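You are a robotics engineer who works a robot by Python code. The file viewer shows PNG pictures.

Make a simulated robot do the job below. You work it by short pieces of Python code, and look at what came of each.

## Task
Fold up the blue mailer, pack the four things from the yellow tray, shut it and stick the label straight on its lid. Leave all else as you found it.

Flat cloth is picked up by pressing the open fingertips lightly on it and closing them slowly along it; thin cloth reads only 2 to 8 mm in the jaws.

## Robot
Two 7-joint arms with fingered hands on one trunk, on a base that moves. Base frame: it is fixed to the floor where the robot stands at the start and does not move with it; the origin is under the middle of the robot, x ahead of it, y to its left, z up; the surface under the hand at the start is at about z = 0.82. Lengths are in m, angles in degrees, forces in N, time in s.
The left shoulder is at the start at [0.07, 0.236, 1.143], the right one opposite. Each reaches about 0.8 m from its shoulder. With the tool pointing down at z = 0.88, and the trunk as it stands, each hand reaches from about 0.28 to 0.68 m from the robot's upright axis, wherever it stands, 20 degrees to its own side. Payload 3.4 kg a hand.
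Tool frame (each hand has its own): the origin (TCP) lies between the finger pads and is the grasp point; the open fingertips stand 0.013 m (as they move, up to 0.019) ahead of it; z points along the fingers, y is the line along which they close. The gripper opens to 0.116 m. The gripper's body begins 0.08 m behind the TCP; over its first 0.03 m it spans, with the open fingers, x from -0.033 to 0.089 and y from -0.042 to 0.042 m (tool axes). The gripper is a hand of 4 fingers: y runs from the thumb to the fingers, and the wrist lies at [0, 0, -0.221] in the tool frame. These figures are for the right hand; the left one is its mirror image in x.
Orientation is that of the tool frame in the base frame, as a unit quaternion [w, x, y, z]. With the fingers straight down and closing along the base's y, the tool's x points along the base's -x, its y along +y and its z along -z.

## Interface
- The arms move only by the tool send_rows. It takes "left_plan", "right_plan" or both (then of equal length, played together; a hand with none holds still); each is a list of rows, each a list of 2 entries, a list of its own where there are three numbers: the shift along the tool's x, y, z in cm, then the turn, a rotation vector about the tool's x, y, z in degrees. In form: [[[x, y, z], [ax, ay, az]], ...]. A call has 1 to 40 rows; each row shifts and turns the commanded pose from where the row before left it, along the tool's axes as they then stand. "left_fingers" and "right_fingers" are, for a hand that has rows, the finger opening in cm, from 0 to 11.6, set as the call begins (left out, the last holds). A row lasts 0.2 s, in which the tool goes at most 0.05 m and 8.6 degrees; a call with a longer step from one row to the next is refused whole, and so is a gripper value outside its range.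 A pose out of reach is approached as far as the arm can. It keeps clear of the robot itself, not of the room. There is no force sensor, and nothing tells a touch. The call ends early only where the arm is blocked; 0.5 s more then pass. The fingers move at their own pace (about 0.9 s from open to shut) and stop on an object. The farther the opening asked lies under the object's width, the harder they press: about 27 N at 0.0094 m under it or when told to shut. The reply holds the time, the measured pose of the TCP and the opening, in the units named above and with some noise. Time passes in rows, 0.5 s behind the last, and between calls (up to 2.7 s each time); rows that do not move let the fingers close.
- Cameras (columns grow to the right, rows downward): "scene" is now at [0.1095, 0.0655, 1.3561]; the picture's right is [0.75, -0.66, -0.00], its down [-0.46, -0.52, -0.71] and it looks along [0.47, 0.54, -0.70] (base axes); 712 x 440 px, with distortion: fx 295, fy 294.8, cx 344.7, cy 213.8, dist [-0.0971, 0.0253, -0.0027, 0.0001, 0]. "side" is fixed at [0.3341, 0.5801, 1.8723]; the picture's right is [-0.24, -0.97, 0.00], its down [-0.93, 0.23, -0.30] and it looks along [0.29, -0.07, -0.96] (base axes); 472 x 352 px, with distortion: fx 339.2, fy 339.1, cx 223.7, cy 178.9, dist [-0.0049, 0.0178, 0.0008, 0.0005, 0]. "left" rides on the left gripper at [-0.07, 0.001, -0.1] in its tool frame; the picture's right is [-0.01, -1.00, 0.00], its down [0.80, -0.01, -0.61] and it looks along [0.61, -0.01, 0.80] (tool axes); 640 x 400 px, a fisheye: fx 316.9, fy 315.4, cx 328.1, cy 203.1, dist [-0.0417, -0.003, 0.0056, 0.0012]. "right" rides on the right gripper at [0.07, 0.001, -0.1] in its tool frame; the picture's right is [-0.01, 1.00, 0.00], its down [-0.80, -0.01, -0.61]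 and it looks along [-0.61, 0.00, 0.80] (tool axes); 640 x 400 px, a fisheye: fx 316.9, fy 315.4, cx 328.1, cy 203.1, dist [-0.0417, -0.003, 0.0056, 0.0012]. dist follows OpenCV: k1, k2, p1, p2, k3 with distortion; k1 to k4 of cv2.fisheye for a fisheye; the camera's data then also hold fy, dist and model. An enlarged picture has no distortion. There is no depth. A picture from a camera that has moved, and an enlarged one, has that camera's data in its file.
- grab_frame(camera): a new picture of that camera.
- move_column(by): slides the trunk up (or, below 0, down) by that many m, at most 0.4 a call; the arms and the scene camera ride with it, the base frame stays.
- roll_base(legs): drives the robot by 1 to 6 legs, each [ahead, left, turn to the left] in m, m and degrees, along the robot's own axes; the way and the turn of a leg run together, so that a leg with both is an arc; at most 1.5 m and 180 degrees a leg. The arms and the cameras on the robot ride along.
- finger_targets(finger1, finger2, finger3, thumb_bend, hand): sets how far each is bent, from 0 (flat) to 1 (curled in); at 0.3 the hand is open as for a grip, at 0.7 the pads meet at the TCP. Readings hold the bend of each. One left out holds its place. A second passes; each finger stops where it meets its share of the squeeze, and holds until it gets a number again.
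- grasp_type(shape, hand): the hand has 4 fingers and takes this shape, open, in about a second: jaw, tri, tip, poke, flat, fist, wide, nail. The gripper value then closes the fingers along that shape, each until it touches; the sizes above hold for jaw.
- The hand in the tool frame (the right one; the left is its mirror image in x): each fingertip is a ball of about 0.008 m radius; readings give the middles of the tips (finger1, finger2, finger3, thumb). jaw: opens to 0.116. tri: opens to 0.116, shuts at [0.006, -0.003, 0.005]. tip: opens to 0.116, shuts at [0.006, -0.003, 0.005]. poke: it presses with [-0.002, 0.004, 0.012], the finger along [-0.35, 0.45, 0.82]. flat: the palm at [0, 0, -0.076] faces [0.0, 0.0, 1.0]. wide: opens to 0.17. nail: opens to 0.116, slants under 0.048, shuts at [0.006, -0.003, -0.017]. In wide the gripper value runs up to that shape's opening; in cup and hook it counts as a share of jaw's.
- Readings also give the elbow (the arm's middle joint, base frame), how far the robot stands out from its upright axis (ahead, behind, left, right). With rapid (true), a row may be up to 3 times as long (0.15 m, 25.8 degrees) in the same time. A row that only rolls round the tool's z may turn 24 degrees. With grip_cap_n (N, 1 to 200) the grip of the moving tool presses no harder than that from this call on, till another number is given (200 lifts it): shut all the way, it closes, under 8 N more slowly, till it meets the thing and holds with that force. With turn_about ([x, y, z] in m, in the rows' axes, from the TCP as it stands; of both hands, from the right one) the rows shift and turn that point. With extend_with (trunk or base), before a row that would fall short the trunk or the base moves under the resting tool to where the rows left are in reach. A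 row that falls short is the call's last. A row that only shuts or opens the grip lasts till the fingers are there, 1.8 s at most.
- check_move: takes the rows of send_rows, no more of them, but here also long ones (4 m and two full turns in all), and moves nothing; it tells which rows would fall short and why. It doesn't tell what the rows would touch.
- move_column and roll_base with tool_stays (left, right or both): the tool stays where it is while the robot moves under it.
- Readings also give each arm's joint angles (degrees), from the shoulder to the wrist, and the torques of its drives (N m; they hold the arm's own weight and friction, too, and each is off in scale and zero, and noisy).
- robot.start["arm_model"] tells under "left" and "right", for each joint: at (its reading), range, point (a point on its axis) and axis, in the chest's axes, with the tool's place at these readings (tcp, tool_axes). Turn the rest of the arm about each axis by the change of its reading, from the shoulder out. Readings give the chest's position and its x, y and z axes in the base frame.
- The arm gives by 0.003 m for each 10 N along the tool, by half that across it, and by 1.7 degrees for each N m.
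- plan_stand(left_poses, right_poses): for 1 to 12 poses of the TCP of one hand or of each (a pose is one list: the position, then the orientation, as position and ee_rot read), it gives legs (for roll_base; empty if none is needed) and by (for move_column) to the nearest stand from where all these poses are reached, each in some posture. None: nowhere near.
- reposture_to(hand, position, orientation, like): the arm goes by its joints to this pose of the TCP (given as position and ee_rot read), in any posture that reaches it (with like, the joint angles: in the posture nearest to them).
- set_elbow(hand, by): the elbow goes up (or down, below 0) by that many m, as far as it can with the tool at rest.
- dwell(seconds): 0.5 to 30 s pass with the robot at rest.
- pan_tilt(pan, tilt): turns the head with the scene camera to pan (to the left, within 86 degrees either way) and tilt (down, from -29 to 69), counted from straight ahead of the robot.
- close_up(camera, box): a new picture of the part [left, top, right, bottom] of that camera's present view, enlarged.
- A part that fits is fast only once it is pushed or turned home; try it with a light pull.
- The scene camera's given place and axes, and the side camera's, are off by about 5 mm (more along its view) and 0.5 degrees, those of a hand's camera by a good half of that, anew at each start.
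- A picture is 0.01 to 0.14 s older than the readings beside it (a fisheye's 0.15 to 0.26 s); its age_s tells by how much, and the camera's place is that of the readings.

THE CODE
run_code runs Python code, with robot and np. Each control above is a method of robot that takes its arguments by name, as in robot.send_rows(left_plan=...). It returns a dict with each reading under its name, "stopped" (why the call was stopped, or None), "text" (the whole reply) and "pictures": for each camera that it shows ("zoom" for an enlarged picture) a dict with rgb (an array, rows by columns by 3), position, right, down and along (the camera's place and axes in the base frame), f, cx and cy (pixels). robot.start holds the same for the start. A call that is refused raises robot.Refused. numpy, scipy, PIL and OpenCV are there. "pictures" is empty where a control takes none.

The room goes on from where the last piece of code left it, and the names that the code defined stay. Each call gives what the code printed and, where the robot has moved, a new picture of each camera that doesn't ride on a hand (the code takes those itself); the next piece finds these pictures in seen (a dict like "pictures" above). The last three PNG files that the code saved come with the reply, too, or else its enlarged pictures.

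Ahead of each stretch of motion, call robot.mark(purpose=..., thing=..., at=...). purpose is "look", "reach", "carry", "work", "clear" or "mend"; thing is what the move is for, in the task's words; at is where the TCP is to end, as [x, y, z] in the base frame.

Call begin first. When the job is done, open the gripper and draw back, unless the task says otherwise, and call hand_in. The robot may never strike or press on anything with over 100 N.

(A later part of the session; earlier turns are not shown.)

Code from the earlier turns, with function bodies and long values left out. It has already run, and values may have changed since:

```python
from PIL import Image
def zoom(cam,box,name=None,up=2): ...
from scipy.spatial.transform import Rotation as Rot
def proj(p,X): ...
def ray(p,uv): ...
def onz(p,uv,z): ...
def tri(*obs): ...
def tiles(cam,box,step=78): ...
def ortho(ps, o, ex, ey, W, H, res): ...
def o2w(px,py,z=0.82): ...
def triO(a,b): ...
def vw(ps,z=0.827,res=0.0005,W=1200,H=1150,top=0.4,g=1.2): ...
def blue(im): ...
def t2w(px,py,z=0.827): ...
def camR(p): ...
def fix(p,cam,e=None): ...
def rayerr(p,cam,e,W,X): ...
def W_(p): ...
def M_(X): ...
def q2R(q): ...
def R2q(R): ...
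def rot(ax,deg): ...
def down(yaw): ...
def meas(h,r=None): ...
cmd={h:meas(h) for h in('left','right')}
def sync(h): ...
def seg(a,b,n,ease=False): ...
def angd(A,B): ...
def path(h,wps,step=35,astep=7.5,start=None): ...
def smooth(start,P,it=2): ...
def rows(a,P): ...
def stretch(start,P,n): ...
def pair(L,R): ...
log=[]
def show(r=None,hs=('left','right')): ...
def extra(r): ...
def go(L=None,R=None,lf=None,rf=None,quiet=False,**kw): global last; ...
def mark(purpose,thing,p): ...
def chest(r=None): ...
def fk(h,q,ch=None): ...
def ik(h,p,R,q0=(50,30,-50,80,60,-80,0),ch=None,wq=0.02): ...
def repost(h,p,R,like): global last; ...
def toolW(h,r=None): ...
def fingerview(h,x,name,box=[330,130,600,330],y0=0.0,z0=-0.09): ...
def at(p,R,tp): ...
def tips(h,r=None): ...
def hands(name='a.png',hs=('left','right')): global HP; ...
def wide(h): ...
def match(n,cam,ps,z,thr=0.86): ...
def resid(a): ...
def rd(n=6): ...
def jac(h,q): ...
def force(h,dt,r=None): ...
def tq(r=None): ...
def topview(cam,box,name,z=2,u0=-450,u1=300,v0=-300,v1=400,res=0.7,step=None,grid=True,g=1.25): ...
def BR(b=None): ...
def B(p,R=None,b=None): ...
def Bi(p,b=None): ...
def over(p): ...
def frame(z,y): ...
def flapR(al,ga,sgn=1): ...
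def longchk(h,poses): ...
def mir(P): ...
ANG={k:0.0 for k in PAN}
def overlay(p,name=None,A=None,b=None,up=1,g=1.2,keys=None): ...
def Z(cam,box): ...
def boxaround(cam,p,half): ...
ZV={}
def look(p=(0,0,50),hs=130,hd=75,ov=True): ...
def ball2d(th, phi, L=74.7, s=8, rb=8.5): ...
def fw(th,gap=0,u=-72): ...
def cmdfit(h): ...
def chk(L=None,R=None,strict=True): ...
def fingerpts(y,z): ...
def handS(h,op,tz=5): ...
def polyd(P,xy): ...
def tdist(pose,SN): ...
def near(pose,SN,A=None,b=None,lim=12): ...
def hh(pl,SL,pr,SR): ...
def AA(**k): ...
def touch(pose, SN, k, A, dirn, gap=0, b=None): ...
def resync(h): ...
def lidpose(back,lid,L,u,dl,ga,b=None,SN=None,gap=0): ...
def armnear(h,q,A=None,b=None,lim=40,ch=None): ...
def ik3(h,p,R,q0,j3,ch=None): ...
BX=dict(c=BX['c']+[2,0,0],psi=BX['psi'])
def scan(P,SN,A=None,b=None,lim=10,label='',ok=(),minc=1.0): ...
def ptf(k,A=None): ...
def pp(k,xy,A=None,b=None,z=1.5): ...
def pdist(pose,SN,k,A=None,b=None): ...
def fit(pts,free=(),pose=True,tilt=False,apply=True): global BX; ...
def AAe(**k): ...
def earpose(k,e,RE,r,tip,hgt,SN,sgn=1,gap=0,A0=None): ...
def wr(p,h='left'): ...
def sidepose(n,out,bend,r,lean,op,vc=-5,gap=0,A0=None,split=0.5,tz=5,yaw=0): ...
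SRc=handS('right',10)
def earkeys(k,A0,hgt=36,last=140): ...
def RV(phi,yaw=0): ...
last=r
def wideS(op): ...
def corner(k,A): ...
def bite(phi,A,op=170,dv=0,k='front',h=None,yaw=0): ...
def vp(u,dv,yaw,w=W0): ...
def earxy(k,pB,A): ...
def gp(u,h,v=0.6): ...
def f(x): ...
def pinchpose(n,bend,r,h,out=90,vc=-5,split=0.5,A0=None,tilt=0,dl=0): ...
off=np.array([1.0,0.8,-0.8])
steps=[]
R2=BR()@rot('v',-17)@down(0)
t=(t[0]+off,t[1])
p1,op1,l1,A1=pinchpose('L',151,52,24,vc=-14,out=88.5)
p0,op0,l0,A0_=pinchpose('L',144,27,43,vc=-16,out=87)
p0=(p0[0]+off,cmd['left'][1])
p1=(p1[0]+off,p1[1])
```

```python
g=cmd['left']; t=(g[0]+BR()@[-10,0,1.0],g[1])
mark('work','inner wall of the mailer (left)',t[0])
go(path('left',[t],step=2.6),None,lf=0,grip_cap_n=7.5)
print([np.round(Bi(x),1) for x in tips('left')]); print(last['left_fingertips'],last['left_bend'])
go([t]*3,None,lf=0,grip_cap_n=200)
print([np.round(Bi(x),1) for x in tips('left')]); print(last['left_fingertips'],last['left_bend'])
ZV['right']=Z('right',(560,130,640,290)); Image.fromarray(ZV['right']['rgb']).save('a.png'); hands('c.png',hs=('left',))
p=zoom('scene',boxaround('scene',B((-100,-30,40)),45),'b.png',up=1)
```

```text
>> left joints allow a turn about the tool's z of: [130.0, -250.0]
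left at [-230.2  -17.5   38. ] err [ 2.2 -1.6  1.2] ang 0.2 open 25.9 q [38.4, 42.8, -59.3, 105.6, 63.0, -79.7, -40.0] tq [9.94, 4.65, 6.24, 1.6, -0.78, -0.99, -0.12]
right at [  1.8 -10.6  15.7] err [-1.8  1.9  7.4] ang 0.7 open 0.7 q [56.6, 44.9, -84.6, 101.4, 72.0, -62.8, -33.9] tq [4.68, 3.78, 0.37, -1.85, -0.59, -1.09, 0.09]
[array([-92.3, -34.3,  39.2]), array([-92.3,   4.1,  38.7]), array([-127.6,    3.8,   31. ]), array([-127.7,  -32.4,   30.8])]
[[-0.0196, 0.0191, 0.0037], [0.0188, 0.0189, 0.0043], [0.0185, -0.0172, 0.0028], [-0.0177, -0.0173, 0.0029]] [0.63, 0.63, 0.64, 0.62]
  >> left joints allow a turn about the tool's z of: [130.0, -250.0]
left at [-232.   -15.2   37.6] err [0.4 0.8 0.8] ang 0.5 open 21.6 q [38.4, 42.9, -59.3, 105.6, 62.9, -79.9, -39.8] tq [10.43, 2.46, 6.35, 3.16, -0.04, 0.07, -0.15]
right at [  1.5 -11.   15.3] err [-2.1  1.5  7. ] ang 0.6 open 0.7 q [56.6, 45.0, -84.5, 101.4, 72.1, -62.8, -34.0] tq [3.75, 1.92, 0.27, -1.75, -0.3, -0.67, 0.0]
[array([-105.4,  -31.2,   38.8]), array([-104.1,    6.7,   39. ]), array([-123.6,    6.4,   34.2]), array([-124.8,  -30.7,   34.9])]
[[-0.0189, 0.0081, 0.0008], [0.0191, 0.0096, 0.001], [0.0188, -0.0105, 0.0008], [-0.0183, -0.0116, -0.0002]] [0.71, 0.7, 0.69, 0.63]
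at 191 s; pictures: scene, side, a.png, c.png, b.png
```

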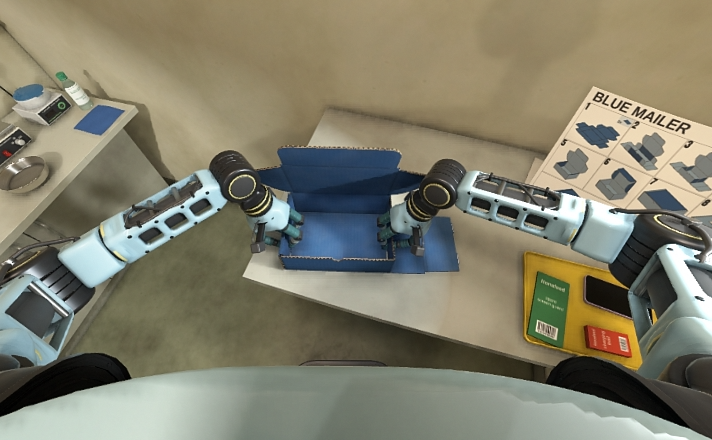

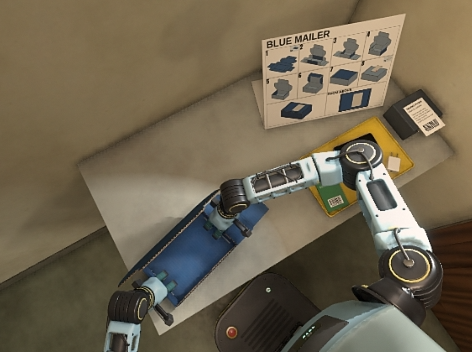

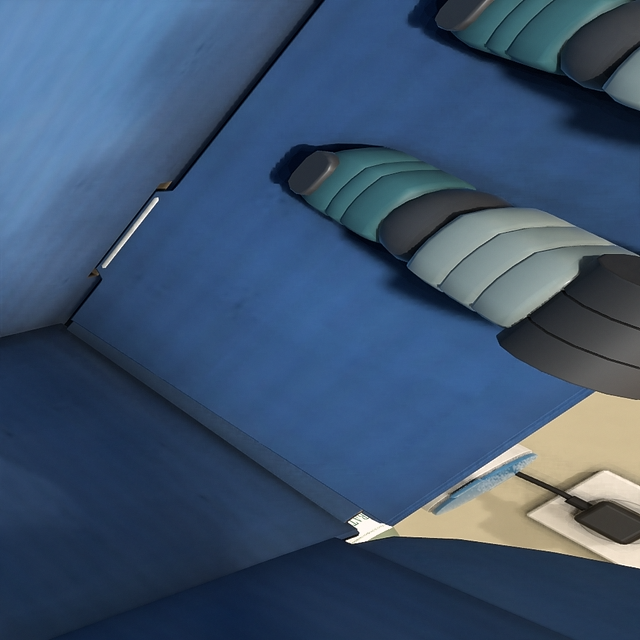

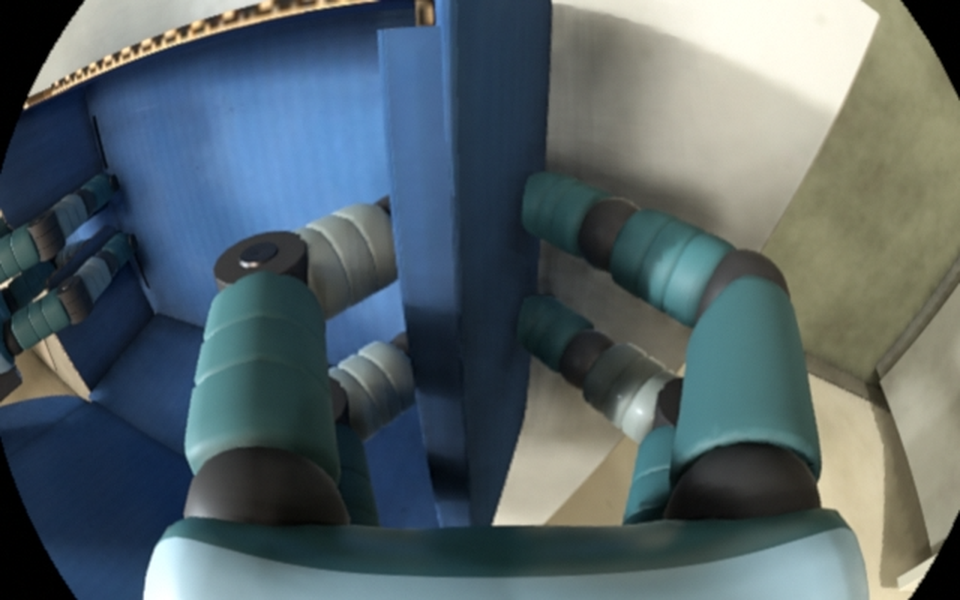

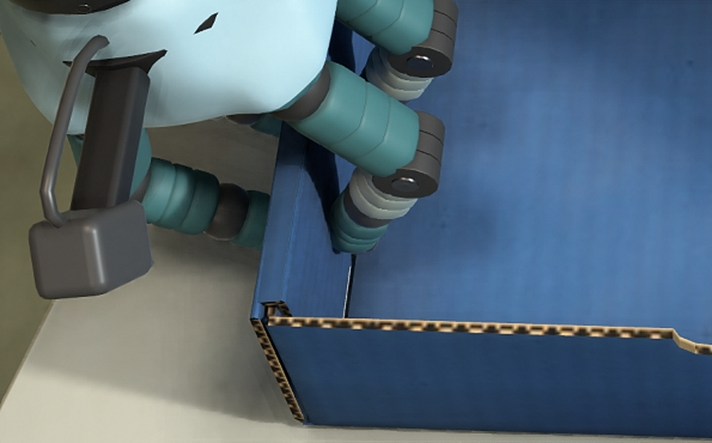

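```python
g=cmd['left']; mid=g[0]+g[1]@[0,0,1]
R2=BR()@rot('v',-6)@down(0); t=at(mid+[0,0,-5],R2,[0,0,1])
print(near(t,handS('left',9),AA(outL=90,spL=90,inL=90),lim=12))
r=go(path('left',[t],step=2,astep=3)+[t],None)
print(r['text'][:300]); print([k for k in r.keys()])
print([np.round(Bi(x),1) for x in tips('left')])
ZV['right']=Z('right',(560,130,640,290)); Image.fromarray(ZV['right']['rgb']).save('a.png')
p=zoom('scene',boxaround('scene',B((-100,-30,40)),45),'b.png',up=1)
```

```text
{'tuck': (-1.2, 'wrist'), 'feL': (2.8, 'th.16'), 'beL': (2.1, 'f2.16'), 'flL': (10.8, 'block'), 'outL': (-1.8, 'th.16'), 'inL': (1.2, 'f2.16')}
  >> left joints allow a turn about the tool's z of: [140.0, -250.0]
left at [-231.7  -17.4   34.2] err [ 0.5 -1.4  2.4] ang 0.3 open 21.6 q [41.8, 38.5, -63.4, 104.3, 57.0, -87.0, -35.0] tq [8.63, 0.56, 4.29, 2.47, -0.08, -0.21, -0.12]
right at [  1.4 -10.9  15.2] err [-2.1  1.6  6.9] ang 0.5 open 0.7 q [56.6, 44.9, -84.5, 101.2, 72.2, -62.9, -34.1] tq [4.41, 2.71, 0.13, -1.19, -0.23, -0.83, -0.04]
time_s: 192.5
left_position: [0.3689, 0.7489, 0.8517]
left_ee_rot: [0.049, 0.962, 0.27, 0.013]
left_opening: 0.0216
left_shape: jaw
left_bend: [0.71, 0.71, 0.69, 0.63]
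left_fingertips: [[-0.0186, 0.0084, -0.0002], [0.0188, 0.0086, -0.0006], [0.0188, -0.0105, 0.0008], [-0.0183, -0.0116, -0.0002]]
lef
['stopped', 'text', 'time_s', 'left_position', 'left_ee_rot', 'left_opening', 'left_shape', 'left_bend', 'left_fingertips', 'left_joint angles', 'left_joint torques', 'left_elbow', 'right_position', 'right_ee_rot', 'right_opening', 'right_shape', 'right_bend', 'right_fingertips', 'right_joint angles', 'right_joint torques', 'right_elbow', "left joints allow a turn about the tool's z of", 'trunk travel left (down, up)', 'robot x, y, heading', 'stands out', 'chest position', 'chest axes', 'head pan, tilt', 'pictures']
[array([-104.9,  -33.1,   35.3]), array([-104.9,    4.3,   35.6]), array([-123.7,    4.2,   32.3]), array([-124.8,  -32.9,   33.3])]
at 193 s; pictures: scene, side, a.png, b.png
```

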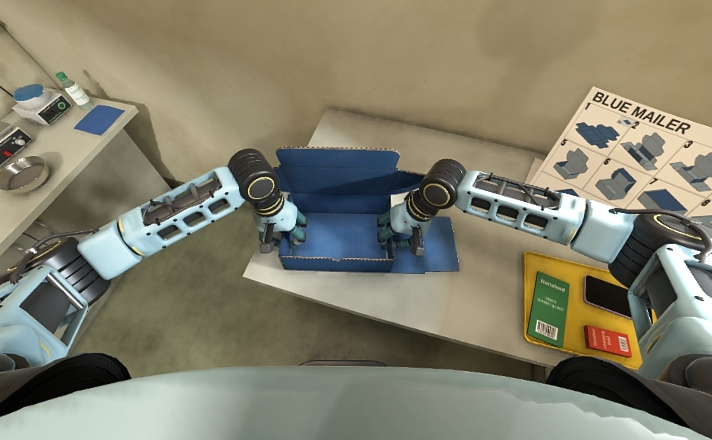

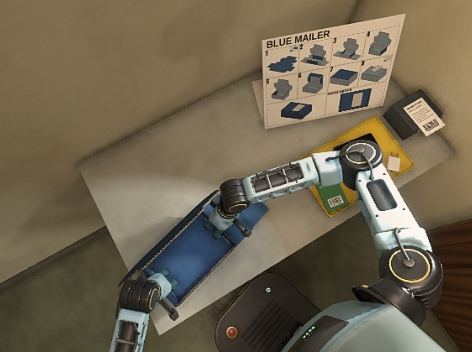

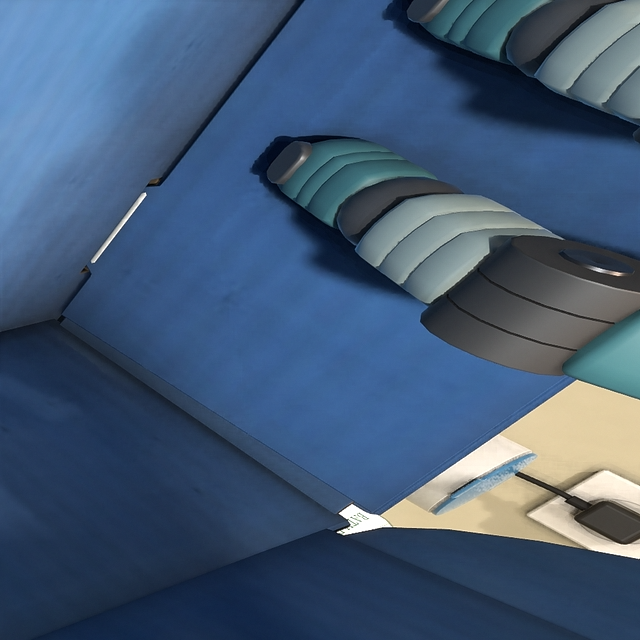

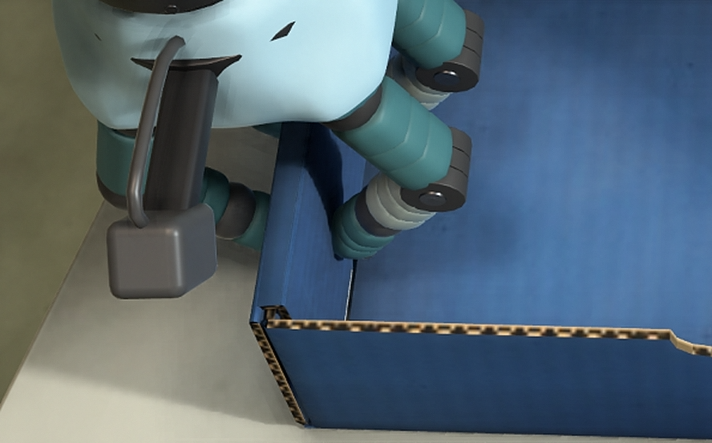

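```python
print([ (x['time_s'],l) for x in log for l in x['text'].split('\n') if 'click' in l.lower() or 'hear' in l.lower() or 'sound' in l.lower()])
print(last['text'][-500:])
X=W_(B((-111.5,40,3))); p=robot.grab_frame(camera='right')['pictures']['right']; uv=proj(p,X); print(uv)
zoom('right',(uv[0]-24,uv[1]-30,uv[0]+24,uv[1]+30),'a.png',up=1)
zoom('scene',boxaround('scene',B((-111,40,5)),20),'b.png',up=1)
zoom('scene',boxaround('scene',B((-113,-60,55)),22),'c.png',up=1)
```

```text
[]
 [56.6, 44.9, -84.5, 101.2, 72.2, -62.9, -34.1]
right_joint torques: [4.41, 2.71, 0.13, -1.19, -0.23, -0.83, -0.04]
right_elbow: [0.514, 0.2103, 1.1275]
left joints allow a turn about the tool's z of: [140.0, -250.0]
trunk travel left (down, up): [-0.75, 0.19]
robot x, y, heading: [0.0817, 0.4186, 32.8]
stands out: [0.476, 0.263, 0.46, 0.475]
chest position: [0.0818, 0.4201, 1.2419]
chest axes: [[0.8417, 0.54, -0.0006], [-0.54, 0.8417, -0.0002], [0.0004, 0.0005, 1.0]]
head pan, tilt: [0.1, 57.9]
[576.1607 181.3882]
at 193 s; pictures: a.png, b.png, c.png
```

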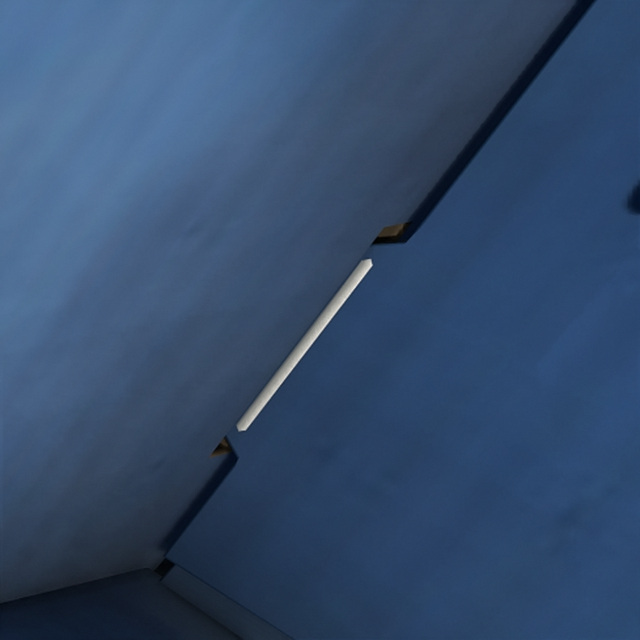

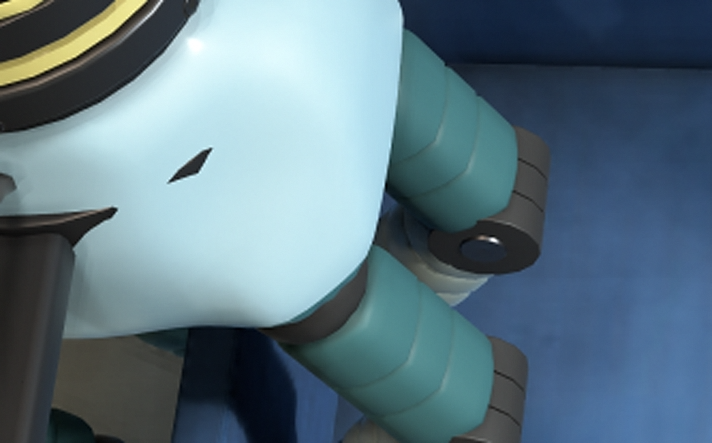

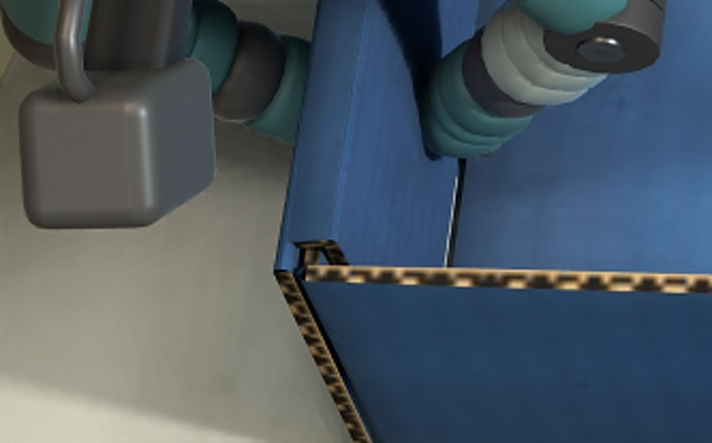

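```python
g=cmd['left']; t=(g[0]+[0,0,-7],g[1])
r=go(path('left',[t],step=2.4)+[t],None)
print([np.round(Bi(x),1) for x in tips('left')])
zoom('right',(uv[0]-24,uv[1]-30,uv[0]+24,uv[1]+30),'a.png',up=1)
p=zoom('scene',boxaround('scene',B((-113,-60,55)),22),'c.png',up=1)
```

```text
>> left joints allow a turn about the tool's z of: [140.0, -250.0]
left at [-232.1  -17.3   33.2] err [ 0.2 -1.3  8.4] ang 0.3 open 22.1 q [41.8, 38.3, -63.4, 103.8, 56.9, -86.8, -35.3] tq [4.46, 1.43, 0.97, -0.37, -0.66, 0.17, -0.16]
right at [  1.4 -11.1  15.2] err [-2.1  1.4  6.9] ang 0.5 open 0.6 q [56.6, 44.7, -84.5, 100.7, 72.4, -62.9, -34.4] tq [3.63, 1.6, -0.42, -0.73, 0.23, -1.23, 0.0]
[array([-105.2,  -33. ,   34.2]), array([-105.2,    4.3,   34.7]), array([-124. ,    4.2,   31.3]), array([-125.1,  -32.8,   32.2])]
at 194 s; pictures: scene, side, a.png, c.png
```

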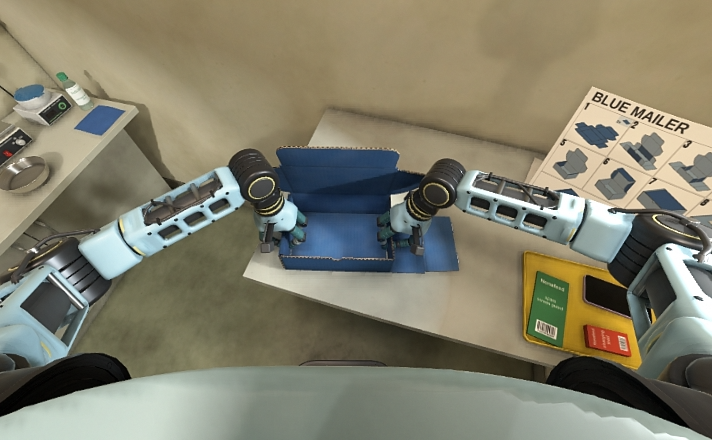

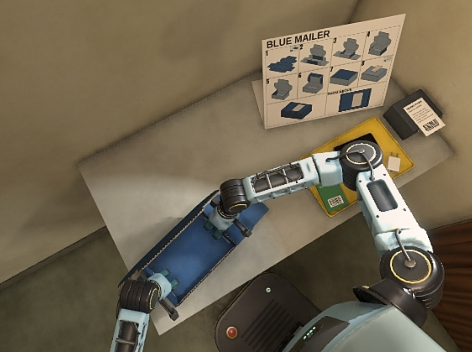

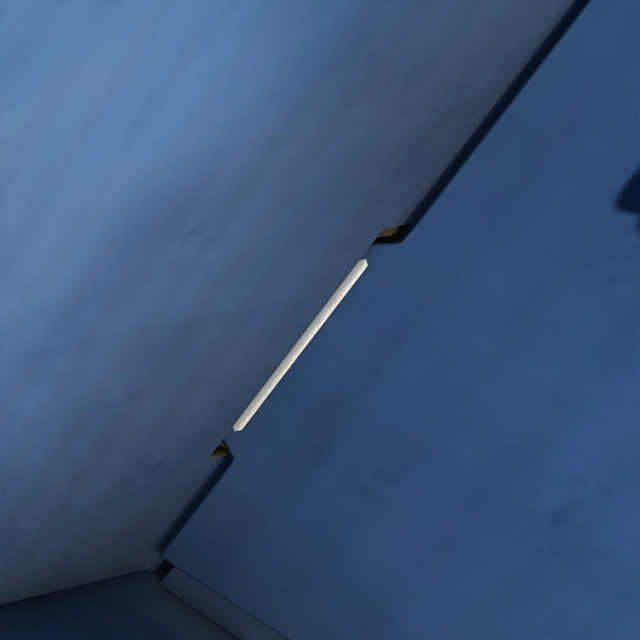

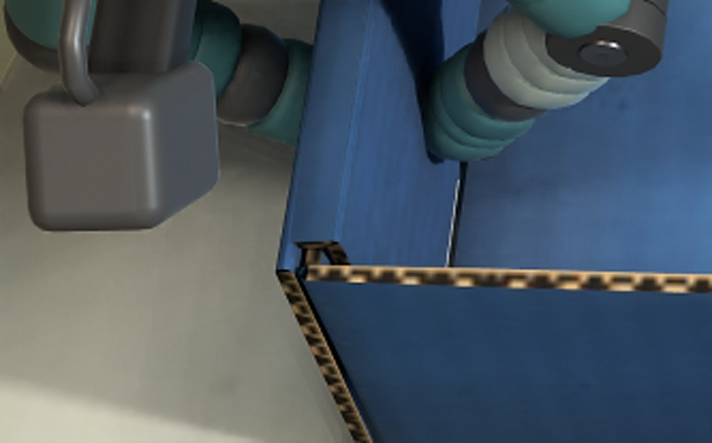

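```python
g=cmd['left']; t=(g[0]+[0,0,-4],g[1])
go([t,t],None,quiet=True); show(hs=('left',))
zoom('right',(uv[0]-24,uv[1]-30,uv[0]+24,uv[1]+30),'b.png',up=1)
t2=(g[0]+[0,0,7],g[1])
go([(g[0]+[0,0,2],g[1]),t2],None,quiet=True)
go([t2,t2],None,lf=42)
print([np.round(Bi(x),1) for x in tips('left')])
zoom('right',(uv[0]-24,uv[1]-30,uv[0]+24,uv[1]+30),'a.png',up=1)
p=zoom('scene',boxaround('scene',B((-105,-20,40)),45),'c.png',up=1)
```

```text
>> left joints allow a turn about the tool's z of: [140.0, -250.0]
left at [-231.9  -17.4   32.8] err [ 0.4 -1.5 12. ] ang 0.2 open 22.4 q [41.8, 38.3, -63.4, 103.8, 56.7, -86.7, -35.2] tq [0.94, 1.9, -1.65, -1.24, -0.4, 0.0, -0.18]
  >> left joints allow a turn about the tool's z of: [140.0, -250.0]
  >> left joints allow a turn about the tool's z of: [140.0, -250.0]
left at [-233.2  -18.2   32.5] err [-0.9 -2.3  0.7] ang 0.3 open 41.5 q [41.6, 38.5, -63.4, 104.2, 56.9, -86.9, -35.1] tq [10.03, 0.38, 5.98, 2.97, -0.07, 0.08, -0.08]
right at [  1.6 -11.1  15.3] err [-2.   1.5  7. ] ang 0.5 open 0.1 q [56.6, 45.0, -84.5, 101.3, 72.2, -62.9, -34.1] tq [4.16, 2.32, 0.08, -1.26, -0.32, -0.7, 0.03]
[array([-85.2, -34.9,  29.9]), array([-85.3,   3.1,  30.2]), array([-142.4,    3.4,   24.1]), array([-142.7,  -35.2,   25.1])]
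at 197 s; pictures: scene, side, b.png, a.png, c.png
```

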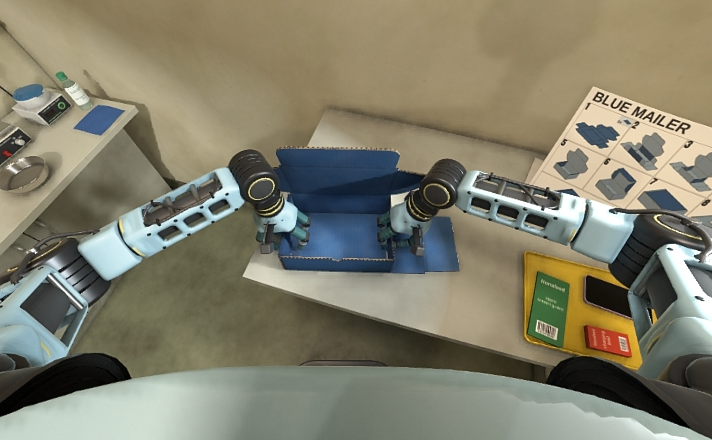

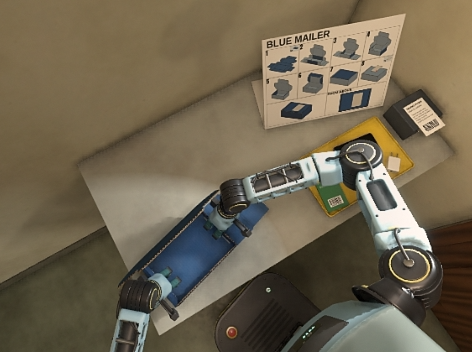

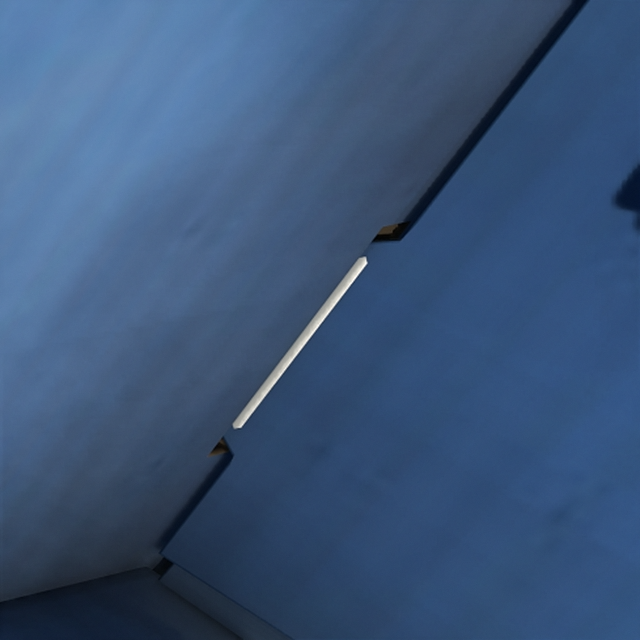

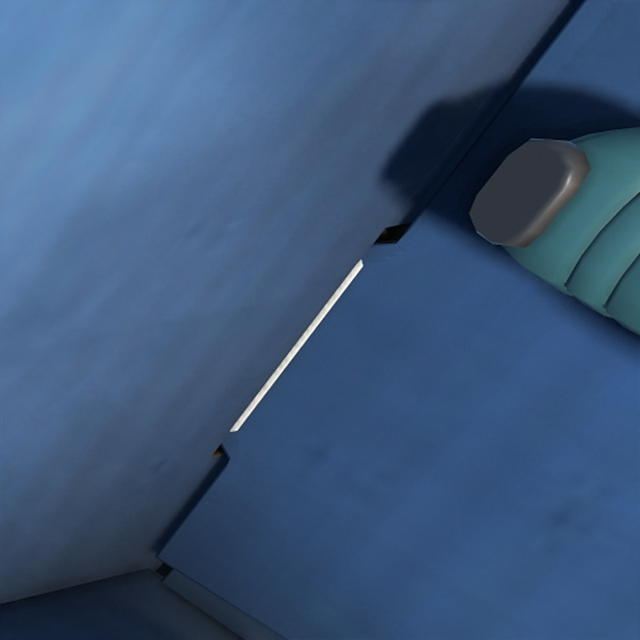

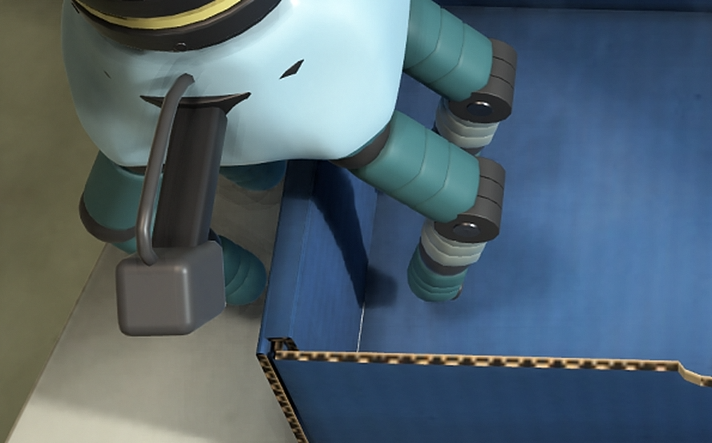

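```python
ANG.update(outL=90,spL=90,inL=90,feL=90,beL=90,feR=80,beR=80)
RLh=BR()@rot('v',-12)@down(0)
Lg=at(B((-114.8,-14,36)),RLh,[0,0,5]); Lg=(Lg[0]+off,Lg[1])
RK=RV(40)
def lidpush(a,u=62,L=128,R=RK,SN=SRc,back=85):
    A=AA(lid=a,back=back); Rl,t=ptf('lid',A); n=BR()@Rl[:,2]
    p=pp('lid',(u,151.2+L,12),A)
    return touch(at(p,R,[-19,47,-32]),SN,'lid',A,-n),A
LP=[lidpush(a) for a in(20,5,-10,-22,-32)]
for p,A in LP: print(np.round(Bi(p[0]),1),near(p,SRc,A,lim=14),'hh',hh(Lg,handS('left',9),p,SRc)[0])
for u in(60,30,12):
    p=(B((u,0,33)),RK)
    for e in range(100,180):
        if pdist(p,SRc,'feR',AA(feR=e))[0]>0: break
    print(u,e,near(p,SRc,AA(feR=e,beR=e,lid=0),lim=10),hh(Lg,handS('left',9),p,SRc))
```

```text
[ 25.3  -3.9 192.3] {'lid': (0.0, 'f1.6'), 'tuck': (-10.6, 'palm')} hh 106
[ 25.3  30.2 198.4] {'lid': (0.0, 'f2.6'), 'tuck': (0.0, 'f1.6')} hh 108
[ 25.3  63.5 195.4] {'lid': (0.0, 'f2.6'), 'tuck': (7.5, 'f1.6')} hh 114
[ 25.3  88.5 187.1] {'lid': (0.0, 'f2.6'), 'tuck': (13.2, 'f1.6')} hh 122
[ 25.3 107.6 176.4] {'lid': (0.0, 'f2.6')} hh 130
60 151 {'base': (4.2, 'f2.16'), 'feR': (0.1, 'th.6'), 'beR': (3.5, 'f1.6'), 'table': (7.2, 'f2.16')} (113, 'f2.6', 'f1.16')
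30 155 {'base': (4.2, 'f2.16'), 'feR': (1.0, 'f3.6'), 'beR': (3.0, 'f2.6'), 'table': (7.2, 'f2.16')} (85, 'f2.6', 'f1.16')
12 100 {'base': (4.2, 'f2.16'), 'feR': (0.5, 'palm'), 'beR': (-0.8, 'palm'), 'table': (7.2, 'f2.16')} (68, 'f2.6', 'f1.16')
at 197 s; pictures: none, as the robot has not moved
```

```python
def earreq(p,SN,k='feR'):
    for e in range(178,90,-1):
        if pdist(p,SN,k,AA(**{k:e}))[0]<0: return e
for u in(55,40,25):
    print(u,[(op,earreq((B((u,0,35)),RK),handS('right',op,5+2*(op>20))),earreq((B((u,0,35)),RK),handS('right',op,5+2*(op>20)),'beR')) for op in(10,30,45,60)])
LP=[lidpush(a,u=70,L=108) for a in(20,5,-10,-22,-32)]
for p,A in LP: print(np.round(Bi(p[0]),1),near(p,SRc,A,lim=14))
c=cmd['right']; zt=-c[1][:,2]
un=(c[0]+[0,0,8],c[1])
lift=path('right',[(c[0]+BR()@[14,-3,60],c[1]),(B((140,-12,112)),c[1])],step=25,start=un)
rest=path('right',[(B((95,-30,160)),Rot.from_matrix([c[1],RK]).mean([.3,.7]).as_matrix()),(LP[0][0][0]+BR()@[0,-14,0],RK)],step=22,astep=8,start=lift[-1])
scan(lift,handS('right',30),AA(feR=80,beR=80),label='lift',ok=('flR','feR','beR'))
scan(rest,handS('right',30),ANG,label='to lid',ok=('flR',))
push=path('right',[p for p,A in LP],step=16,start=rest[-1])
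print(len(lift),len(rest),len(push)); chk([Lg],[un]+lift+rest+push)
```

```text
55 [(10, 152, 149), (30, 155, 152), (45, 159, 155), (60, 161, 157)]
40 [(10, 149, 151), (30, 154, 154), (45, 158, 157), (60, 162, 160)]
25 [(10, 156, 154), (30, 159, 157), (45, 162, 160), (60, 164, 162)]
[ 33.3  -5.2 171.3] {'lid': (0.0, 'f1.6'), 'tuck': (-3.9, 'palm'), 'flR': (8.2, 'palm')}
[ 33.3  30.2 178.4] {'lid': (0.0, 'f1.6'), 'tuck': (3.9, 'f1.5'), 'flR': (9.1, 'palm')}
[ 33.3  58.3 176.1] {'lid': (0.0, 'f2.6'), 'tuck': (12.3, 'f1.6')}
[ 33.3  79.5 169.2] {'lid': (0.0, 'f2.6')}
[ 33.3  95.6 160.4] {'lid': (0.0, 'f2.6')}
lift {'flR': (-6.1, 'block', 2), 'feR': (2.2, 'f1.16', 2), 'beR': (5.5, 'f2.16', 2)}
to lid {'lid': (4.5, 'f1.6', 12), 'tuck': (6.0, 'f1.6', 12)}
5 13 10
29 rows: every row is in reach
at 197 s; pictures: scene, side
```

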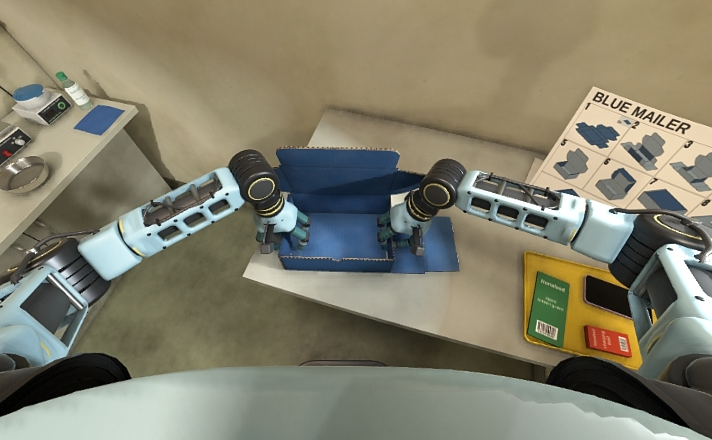

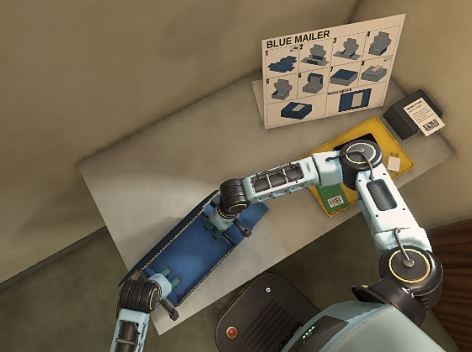

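```python
mark('reach','left wall of the mailer',Lg[0])
go(path('left',[Lg],step=5,astep=4),None,quiet=True)
Lh=(Lg[0]+[0,0,-6],Lg[1])
go([Lg,Lg,(Lg[0]+[0,0,-3],Lg[1]),Lh],[c,c,(c[0]+[0,0,4],c[1]),un],lf=0,grip_cap_n=200,quiet=True)
lift=path('right',[(c[0]+BR()@[8,-10,34],c[1]),(c[0]+BR()@[18,-18,66],c[1]),(B((142,-26,112)),c[1])],step=25,start=un)
rest=path('right',[(B((95,-34,160)),Rot.from_matrix([c[1],RK]).mean([.3,.7]).as_matrix()),(LP[0][0][0]+BR()@[0,-14,0],RK)],step=22,astep=8,start=lift[-1])
scan(lift,handS('right',32),AA(feR=80,beR=80),label='lift',ok=('flR','feR','beR'))
scan(rest,handS('right',32),ANG,label='to lid')
mark('reach','lid of the mailer',rest[-1][0])
go(None,[un,un]+lift,rf=34)
print([np.round(Bi(x),1) for x in tips('right')])
look((0,0,50),hs=150,hd=85)
```

```text
>> left joints allow a turn about the tool's z of: [140.0, -250.0]
  >> left joints allow a turn about the tool's z of: [140.0, -250.0]
  >> right joints allow a turn about the tool's z of: [210.0, -140.0]
lift {'flR': (6.5, 'block', 0), 'outR': (6.9, 'f3.16', 0), 'table': (9.9, 'f3.16', 0), 'feR': (-1.7, 'f1.16', 3), 'beR': (9.4, 'f2.16', 2)}
to lid {'lid': (3.9, 'f1.6', 12), 'tuck': (5.5, 'f1.6', 12)}
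  >> right joints allow a turn about the tool's z of: [200.0, -140.0]
left at [-233.6  -16.3   39.6] err [-0.3 -0.4  5.5] ang 0.2 open 7.3 q [40.0, 42.3, -61.2, 105.7, 61.4, -81.5, -38.4] tq [5.75, 2.01, 2.61, 0.97, -0.36, 0.16, -0.01]
right at [ 21.1 -37.9 113. ] err [-1.9 -0.4  1. ] ang 0.3 open 33.2 q [63.5, 55.6, -79.5, 117.9, 79.4, -72.4, -29.5] tq [8.83, 1.22, 5.53, 0.57, 0.42, 0.12, -0.02]
[array([114.6, -45.4, 115.4]), array([114.5,  -7.9, 115.7]), array([162.9,  -6.6, 101.5]), array([163.2, -45.2, 101.7])]
at 204 s; pictures: scene, side, a.png, b.png
```

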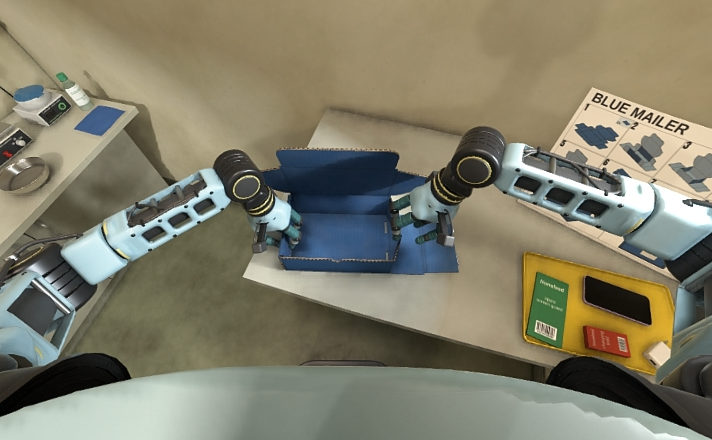

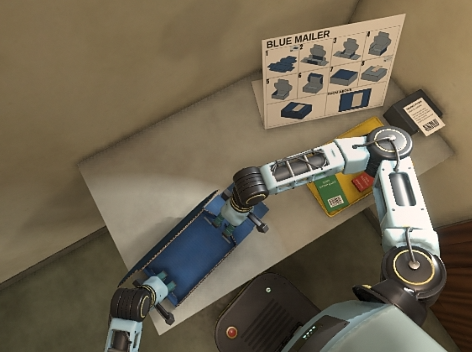

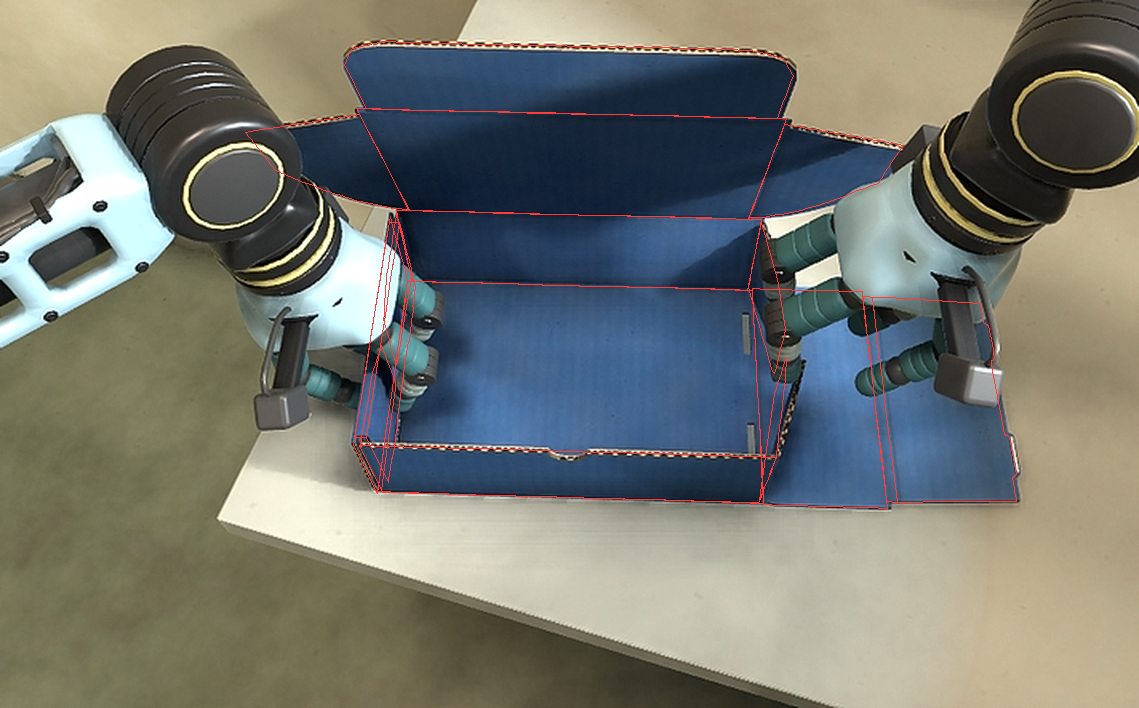

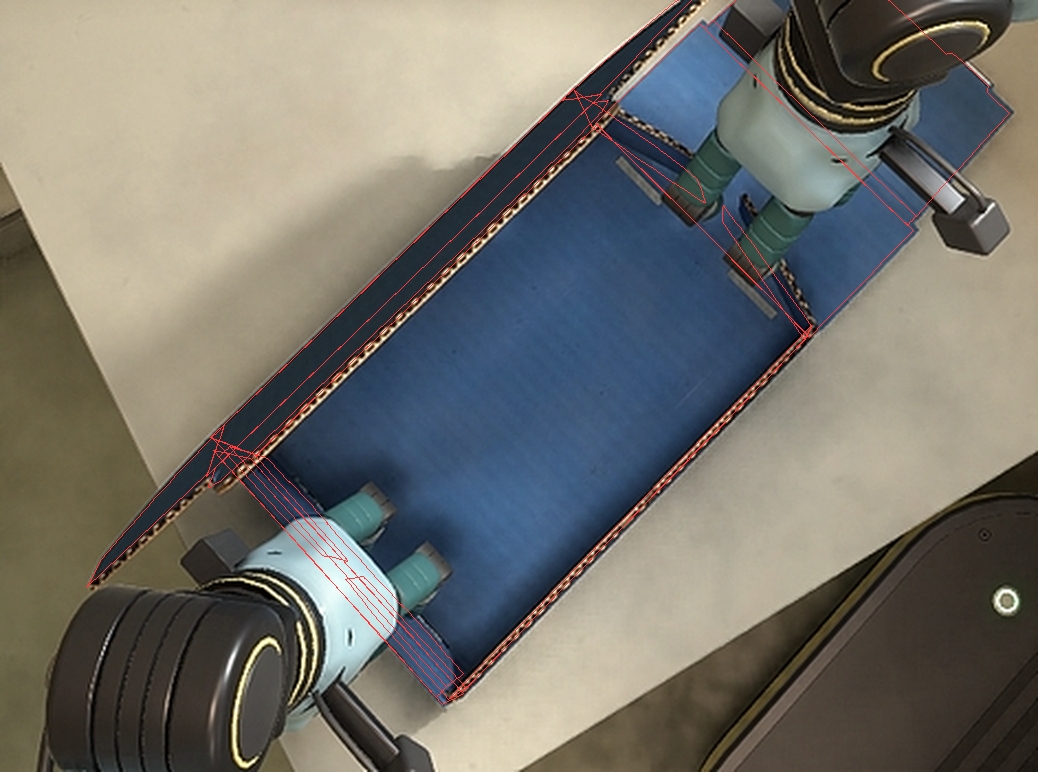

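```python
S34=handS('right',34,6)
LP=[lidpush(a,u=70,L=108,SN=S34) for a in(20,5,-10,-22,-32)]
rest=path('right',[(B((95,-36,160)),Rot.from_matrix([cmd['right'][1],RK]).mean([.3,.7]).as_matrix()),(LP[0][0][0]+BR()@[0,-10,0],RK)],step=22,astep=8.3)
scan(rest,S34,ANG,label='to lid',minc=0)
push=path('right',[p for p,A in LP],step=18,start=rest[-1])
go(None,rest,quiet=True); T0=tq()
mark('work','lid of the mailer',push[-1][0])
go(None,push); print(force('right',tq()['right']-T0['right']))
ANG['lid']=-32
look((0,40,70),hs=170,hd=100)
```

```text
to lid {'lid': (7.1, 'f1.6', 11), 'tuck': (8.9, 'f1.6', 11)}
  >> right joints allow a turn about the tool's z of: [160.0, -220.0]
  >> right joints allow a turn about the tool's z of: [170.0, -200.0]
left at [-233.5  -16.4   38.9] err [-0.2 -0.4  4.8] ang 0.4 open 7.3 q [40.1, 42.3, -61.1, 105.9, 61.4, -81.7, -37.9] tq [5.14, 1.96, 2.53, 0.72, -0.35, -0.33, -0.16]
right at [-82.1  84.4 164. ] err [-0.4 -0.   1.1] ang 0.4 open 32.9 q [60.5, 37.8, -69.3, 84.6, 108.4, -57.2, 31.4] tq [12.32, 1.44, 5.87, 0.8, 0.38, 0.7, 0.03]
[-2.  -1.1 -2.2]
at 209 s; pictures: scene, side, a.png, b.png
```

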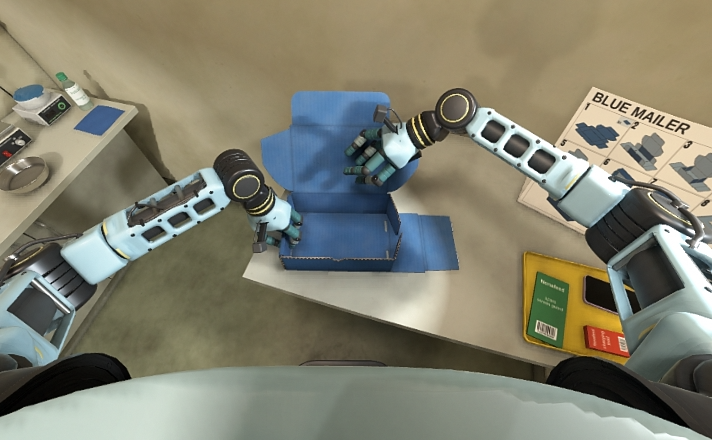

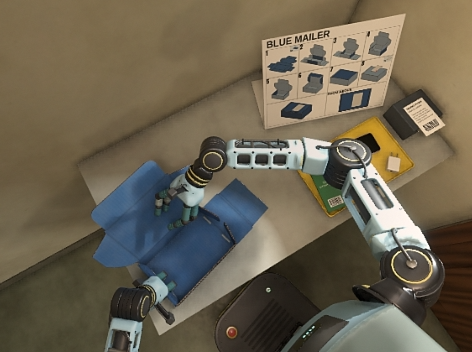

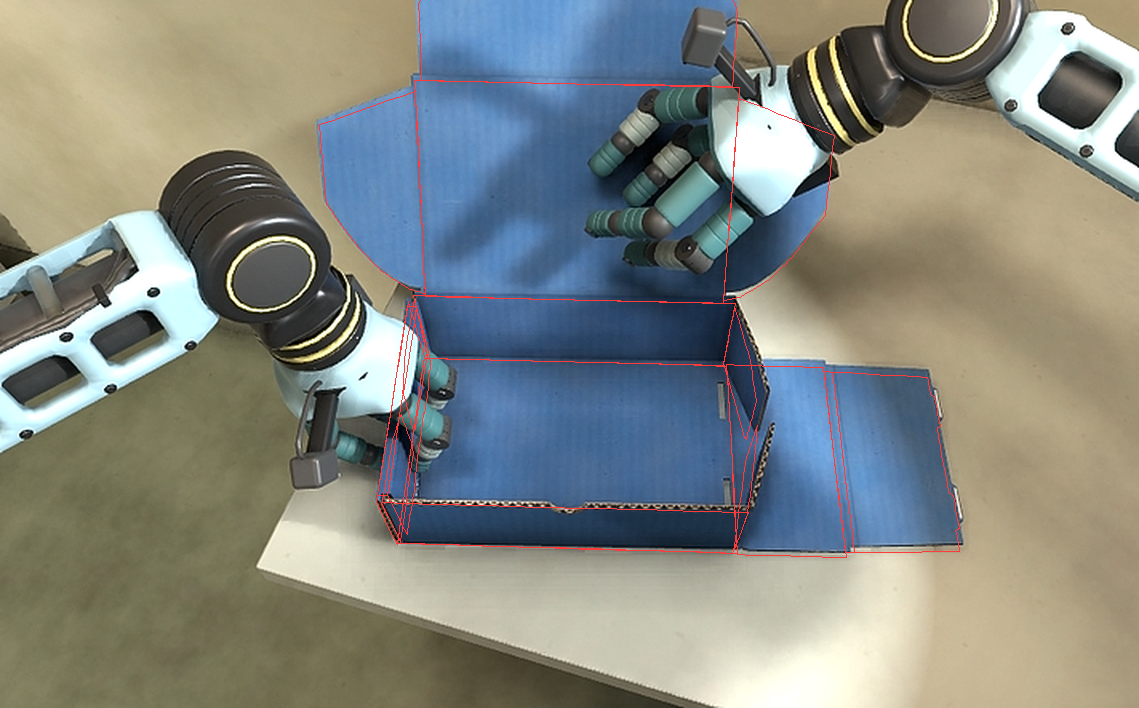

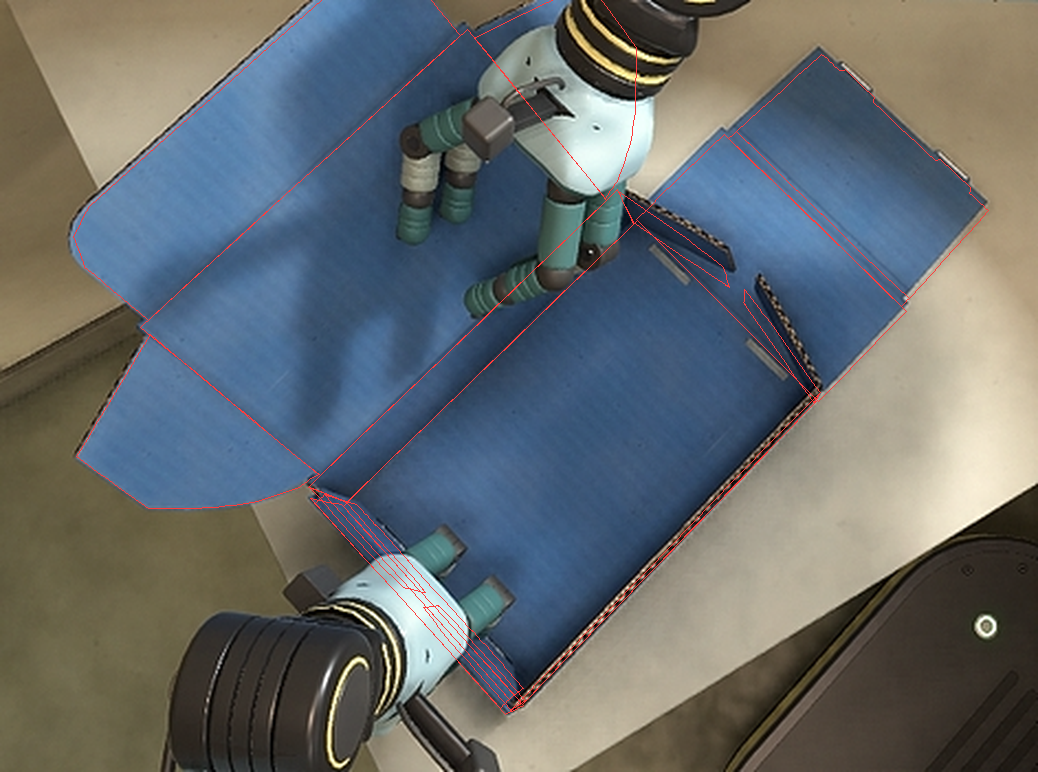

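```python
BX=dict(c=BX['c']+np.array([0,1.2,0]),psi=BX['psi']+0.6); ANG.update(feR=72,beR=72)
RK=RV(40)
more=path('right',[lidpush(a,u=70,L=108,SN=S34)[0] for a in(-40,-48)],step=16)
ent=(B((152,0,37)),RK)
back=path('right',[(B((50,60,175)),RK),(B((110,10,150)),RK),(B((160,0,90)),RK),ent],step=32,start=more[-1]); back=smooth(more[-1],back,1)
scan(back[3:],S34,AA(lid=0),label='to ears')
chk(None,more+back+path('right',[(B((30,0,35)),RK)],start=ent))
go(None,more,quiet=True)
mark('reach','right ears of the mailer',ent[0])
go(None,back)
ANG['lid']=-10
look((20,20,70),hs=170,hd=100); hands('c.png',hs=('right',))
```

```text
to ears {'lid': (6.3, 'f1.6', 0), 'flR': (4.1, 'f2.6', 0), 'feR': (-6.3, 'th.16', 6), 'beR': (-7.2, 'f1.16', 6), 'outR': (7.6, 'f2.16', 6)}
Traceback (most recent call last):
  File "code115", line 6, in <module>
    scan(back[3:],S34,AA(lid=0),label='to ears')
    ~~~~^^^^^^^^^^^^^^^^^^^^^^^^^^^^^^^^^^^^^^^^
  File "code45", line 10, in scan
    if bad: raise RuntimeError('would touch %s'%bad)
            ^^^^^^^^^^^^^^^^^^^^^^^^^^^^^^^^^^^^^^^^
RuntimeError: would touch {'feR': (-6.3, 'th.16', 6), 'beR': (-7.2, 'f1.16', 6)}
at 209 s; pictures: none, as the robot has not moved
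```

```python
ent=(B((170,0,38)),RK)
back=path('right',[(B((50,55,175)),RK),(B((115,5,150)),RK),(B((175,0,90)),RK),ent],step=32,start=more[-1]); back=smooth(more[-1],back,1)
scan(back[2:],S34,AA(lid=-5),label='to ears',ok=('lid','flR'))
chk(None,more+back+path('right',[(B((30,0,35)),RK)],start=ent))
go(None,more,quiet=True)
mark('reach','right ears of the mailer',ent[0])
go(None,back)
ANG['lid']=-10
look((20,20,70),hs=170,hd=100); hands('c.png',hs=('right',))
```

```text
to ears {'lid': (-10.0, 'f2.5', 0), 'tuck': (1.4, 'f1.4', 0), 'flR': (-5.6, 'f2.4', 0), 'beR': (9.9, 'f1.16', 8), 'outR': (8.6, 'f2.16', 8)}
18 rows: every row is in reach
  >> right joints allow a turn about the tool's z of: [150.0, -200.0]
  >> right joints allow a turn about the tool's z of: [190.0, -180.0]
left at [-233.3  -16.3   38.7] err [-0.  -0.4  4.6] ang 0.4 open 7.5 q [40.0, 42.3, -61.1, 105.8, 61.3, -81.6, -37.8] tq [5.65, 1.63, 2.6, 0.73, -0.33, -0.17, -0.32]
right at [51.7 -9.2 38.5] err [-0.2  0.4  0.5] ang 0.4 open 33.7 q [39.3, 59.4, -68.9, 91.6, 120.2, -50.5, 2.5] tq [8.01, 4.89, 4.68, 1.42, 0.66, 0.13, 0.04]
at 213 s; pictures: scene, side, a.png, b.png, c.png
```

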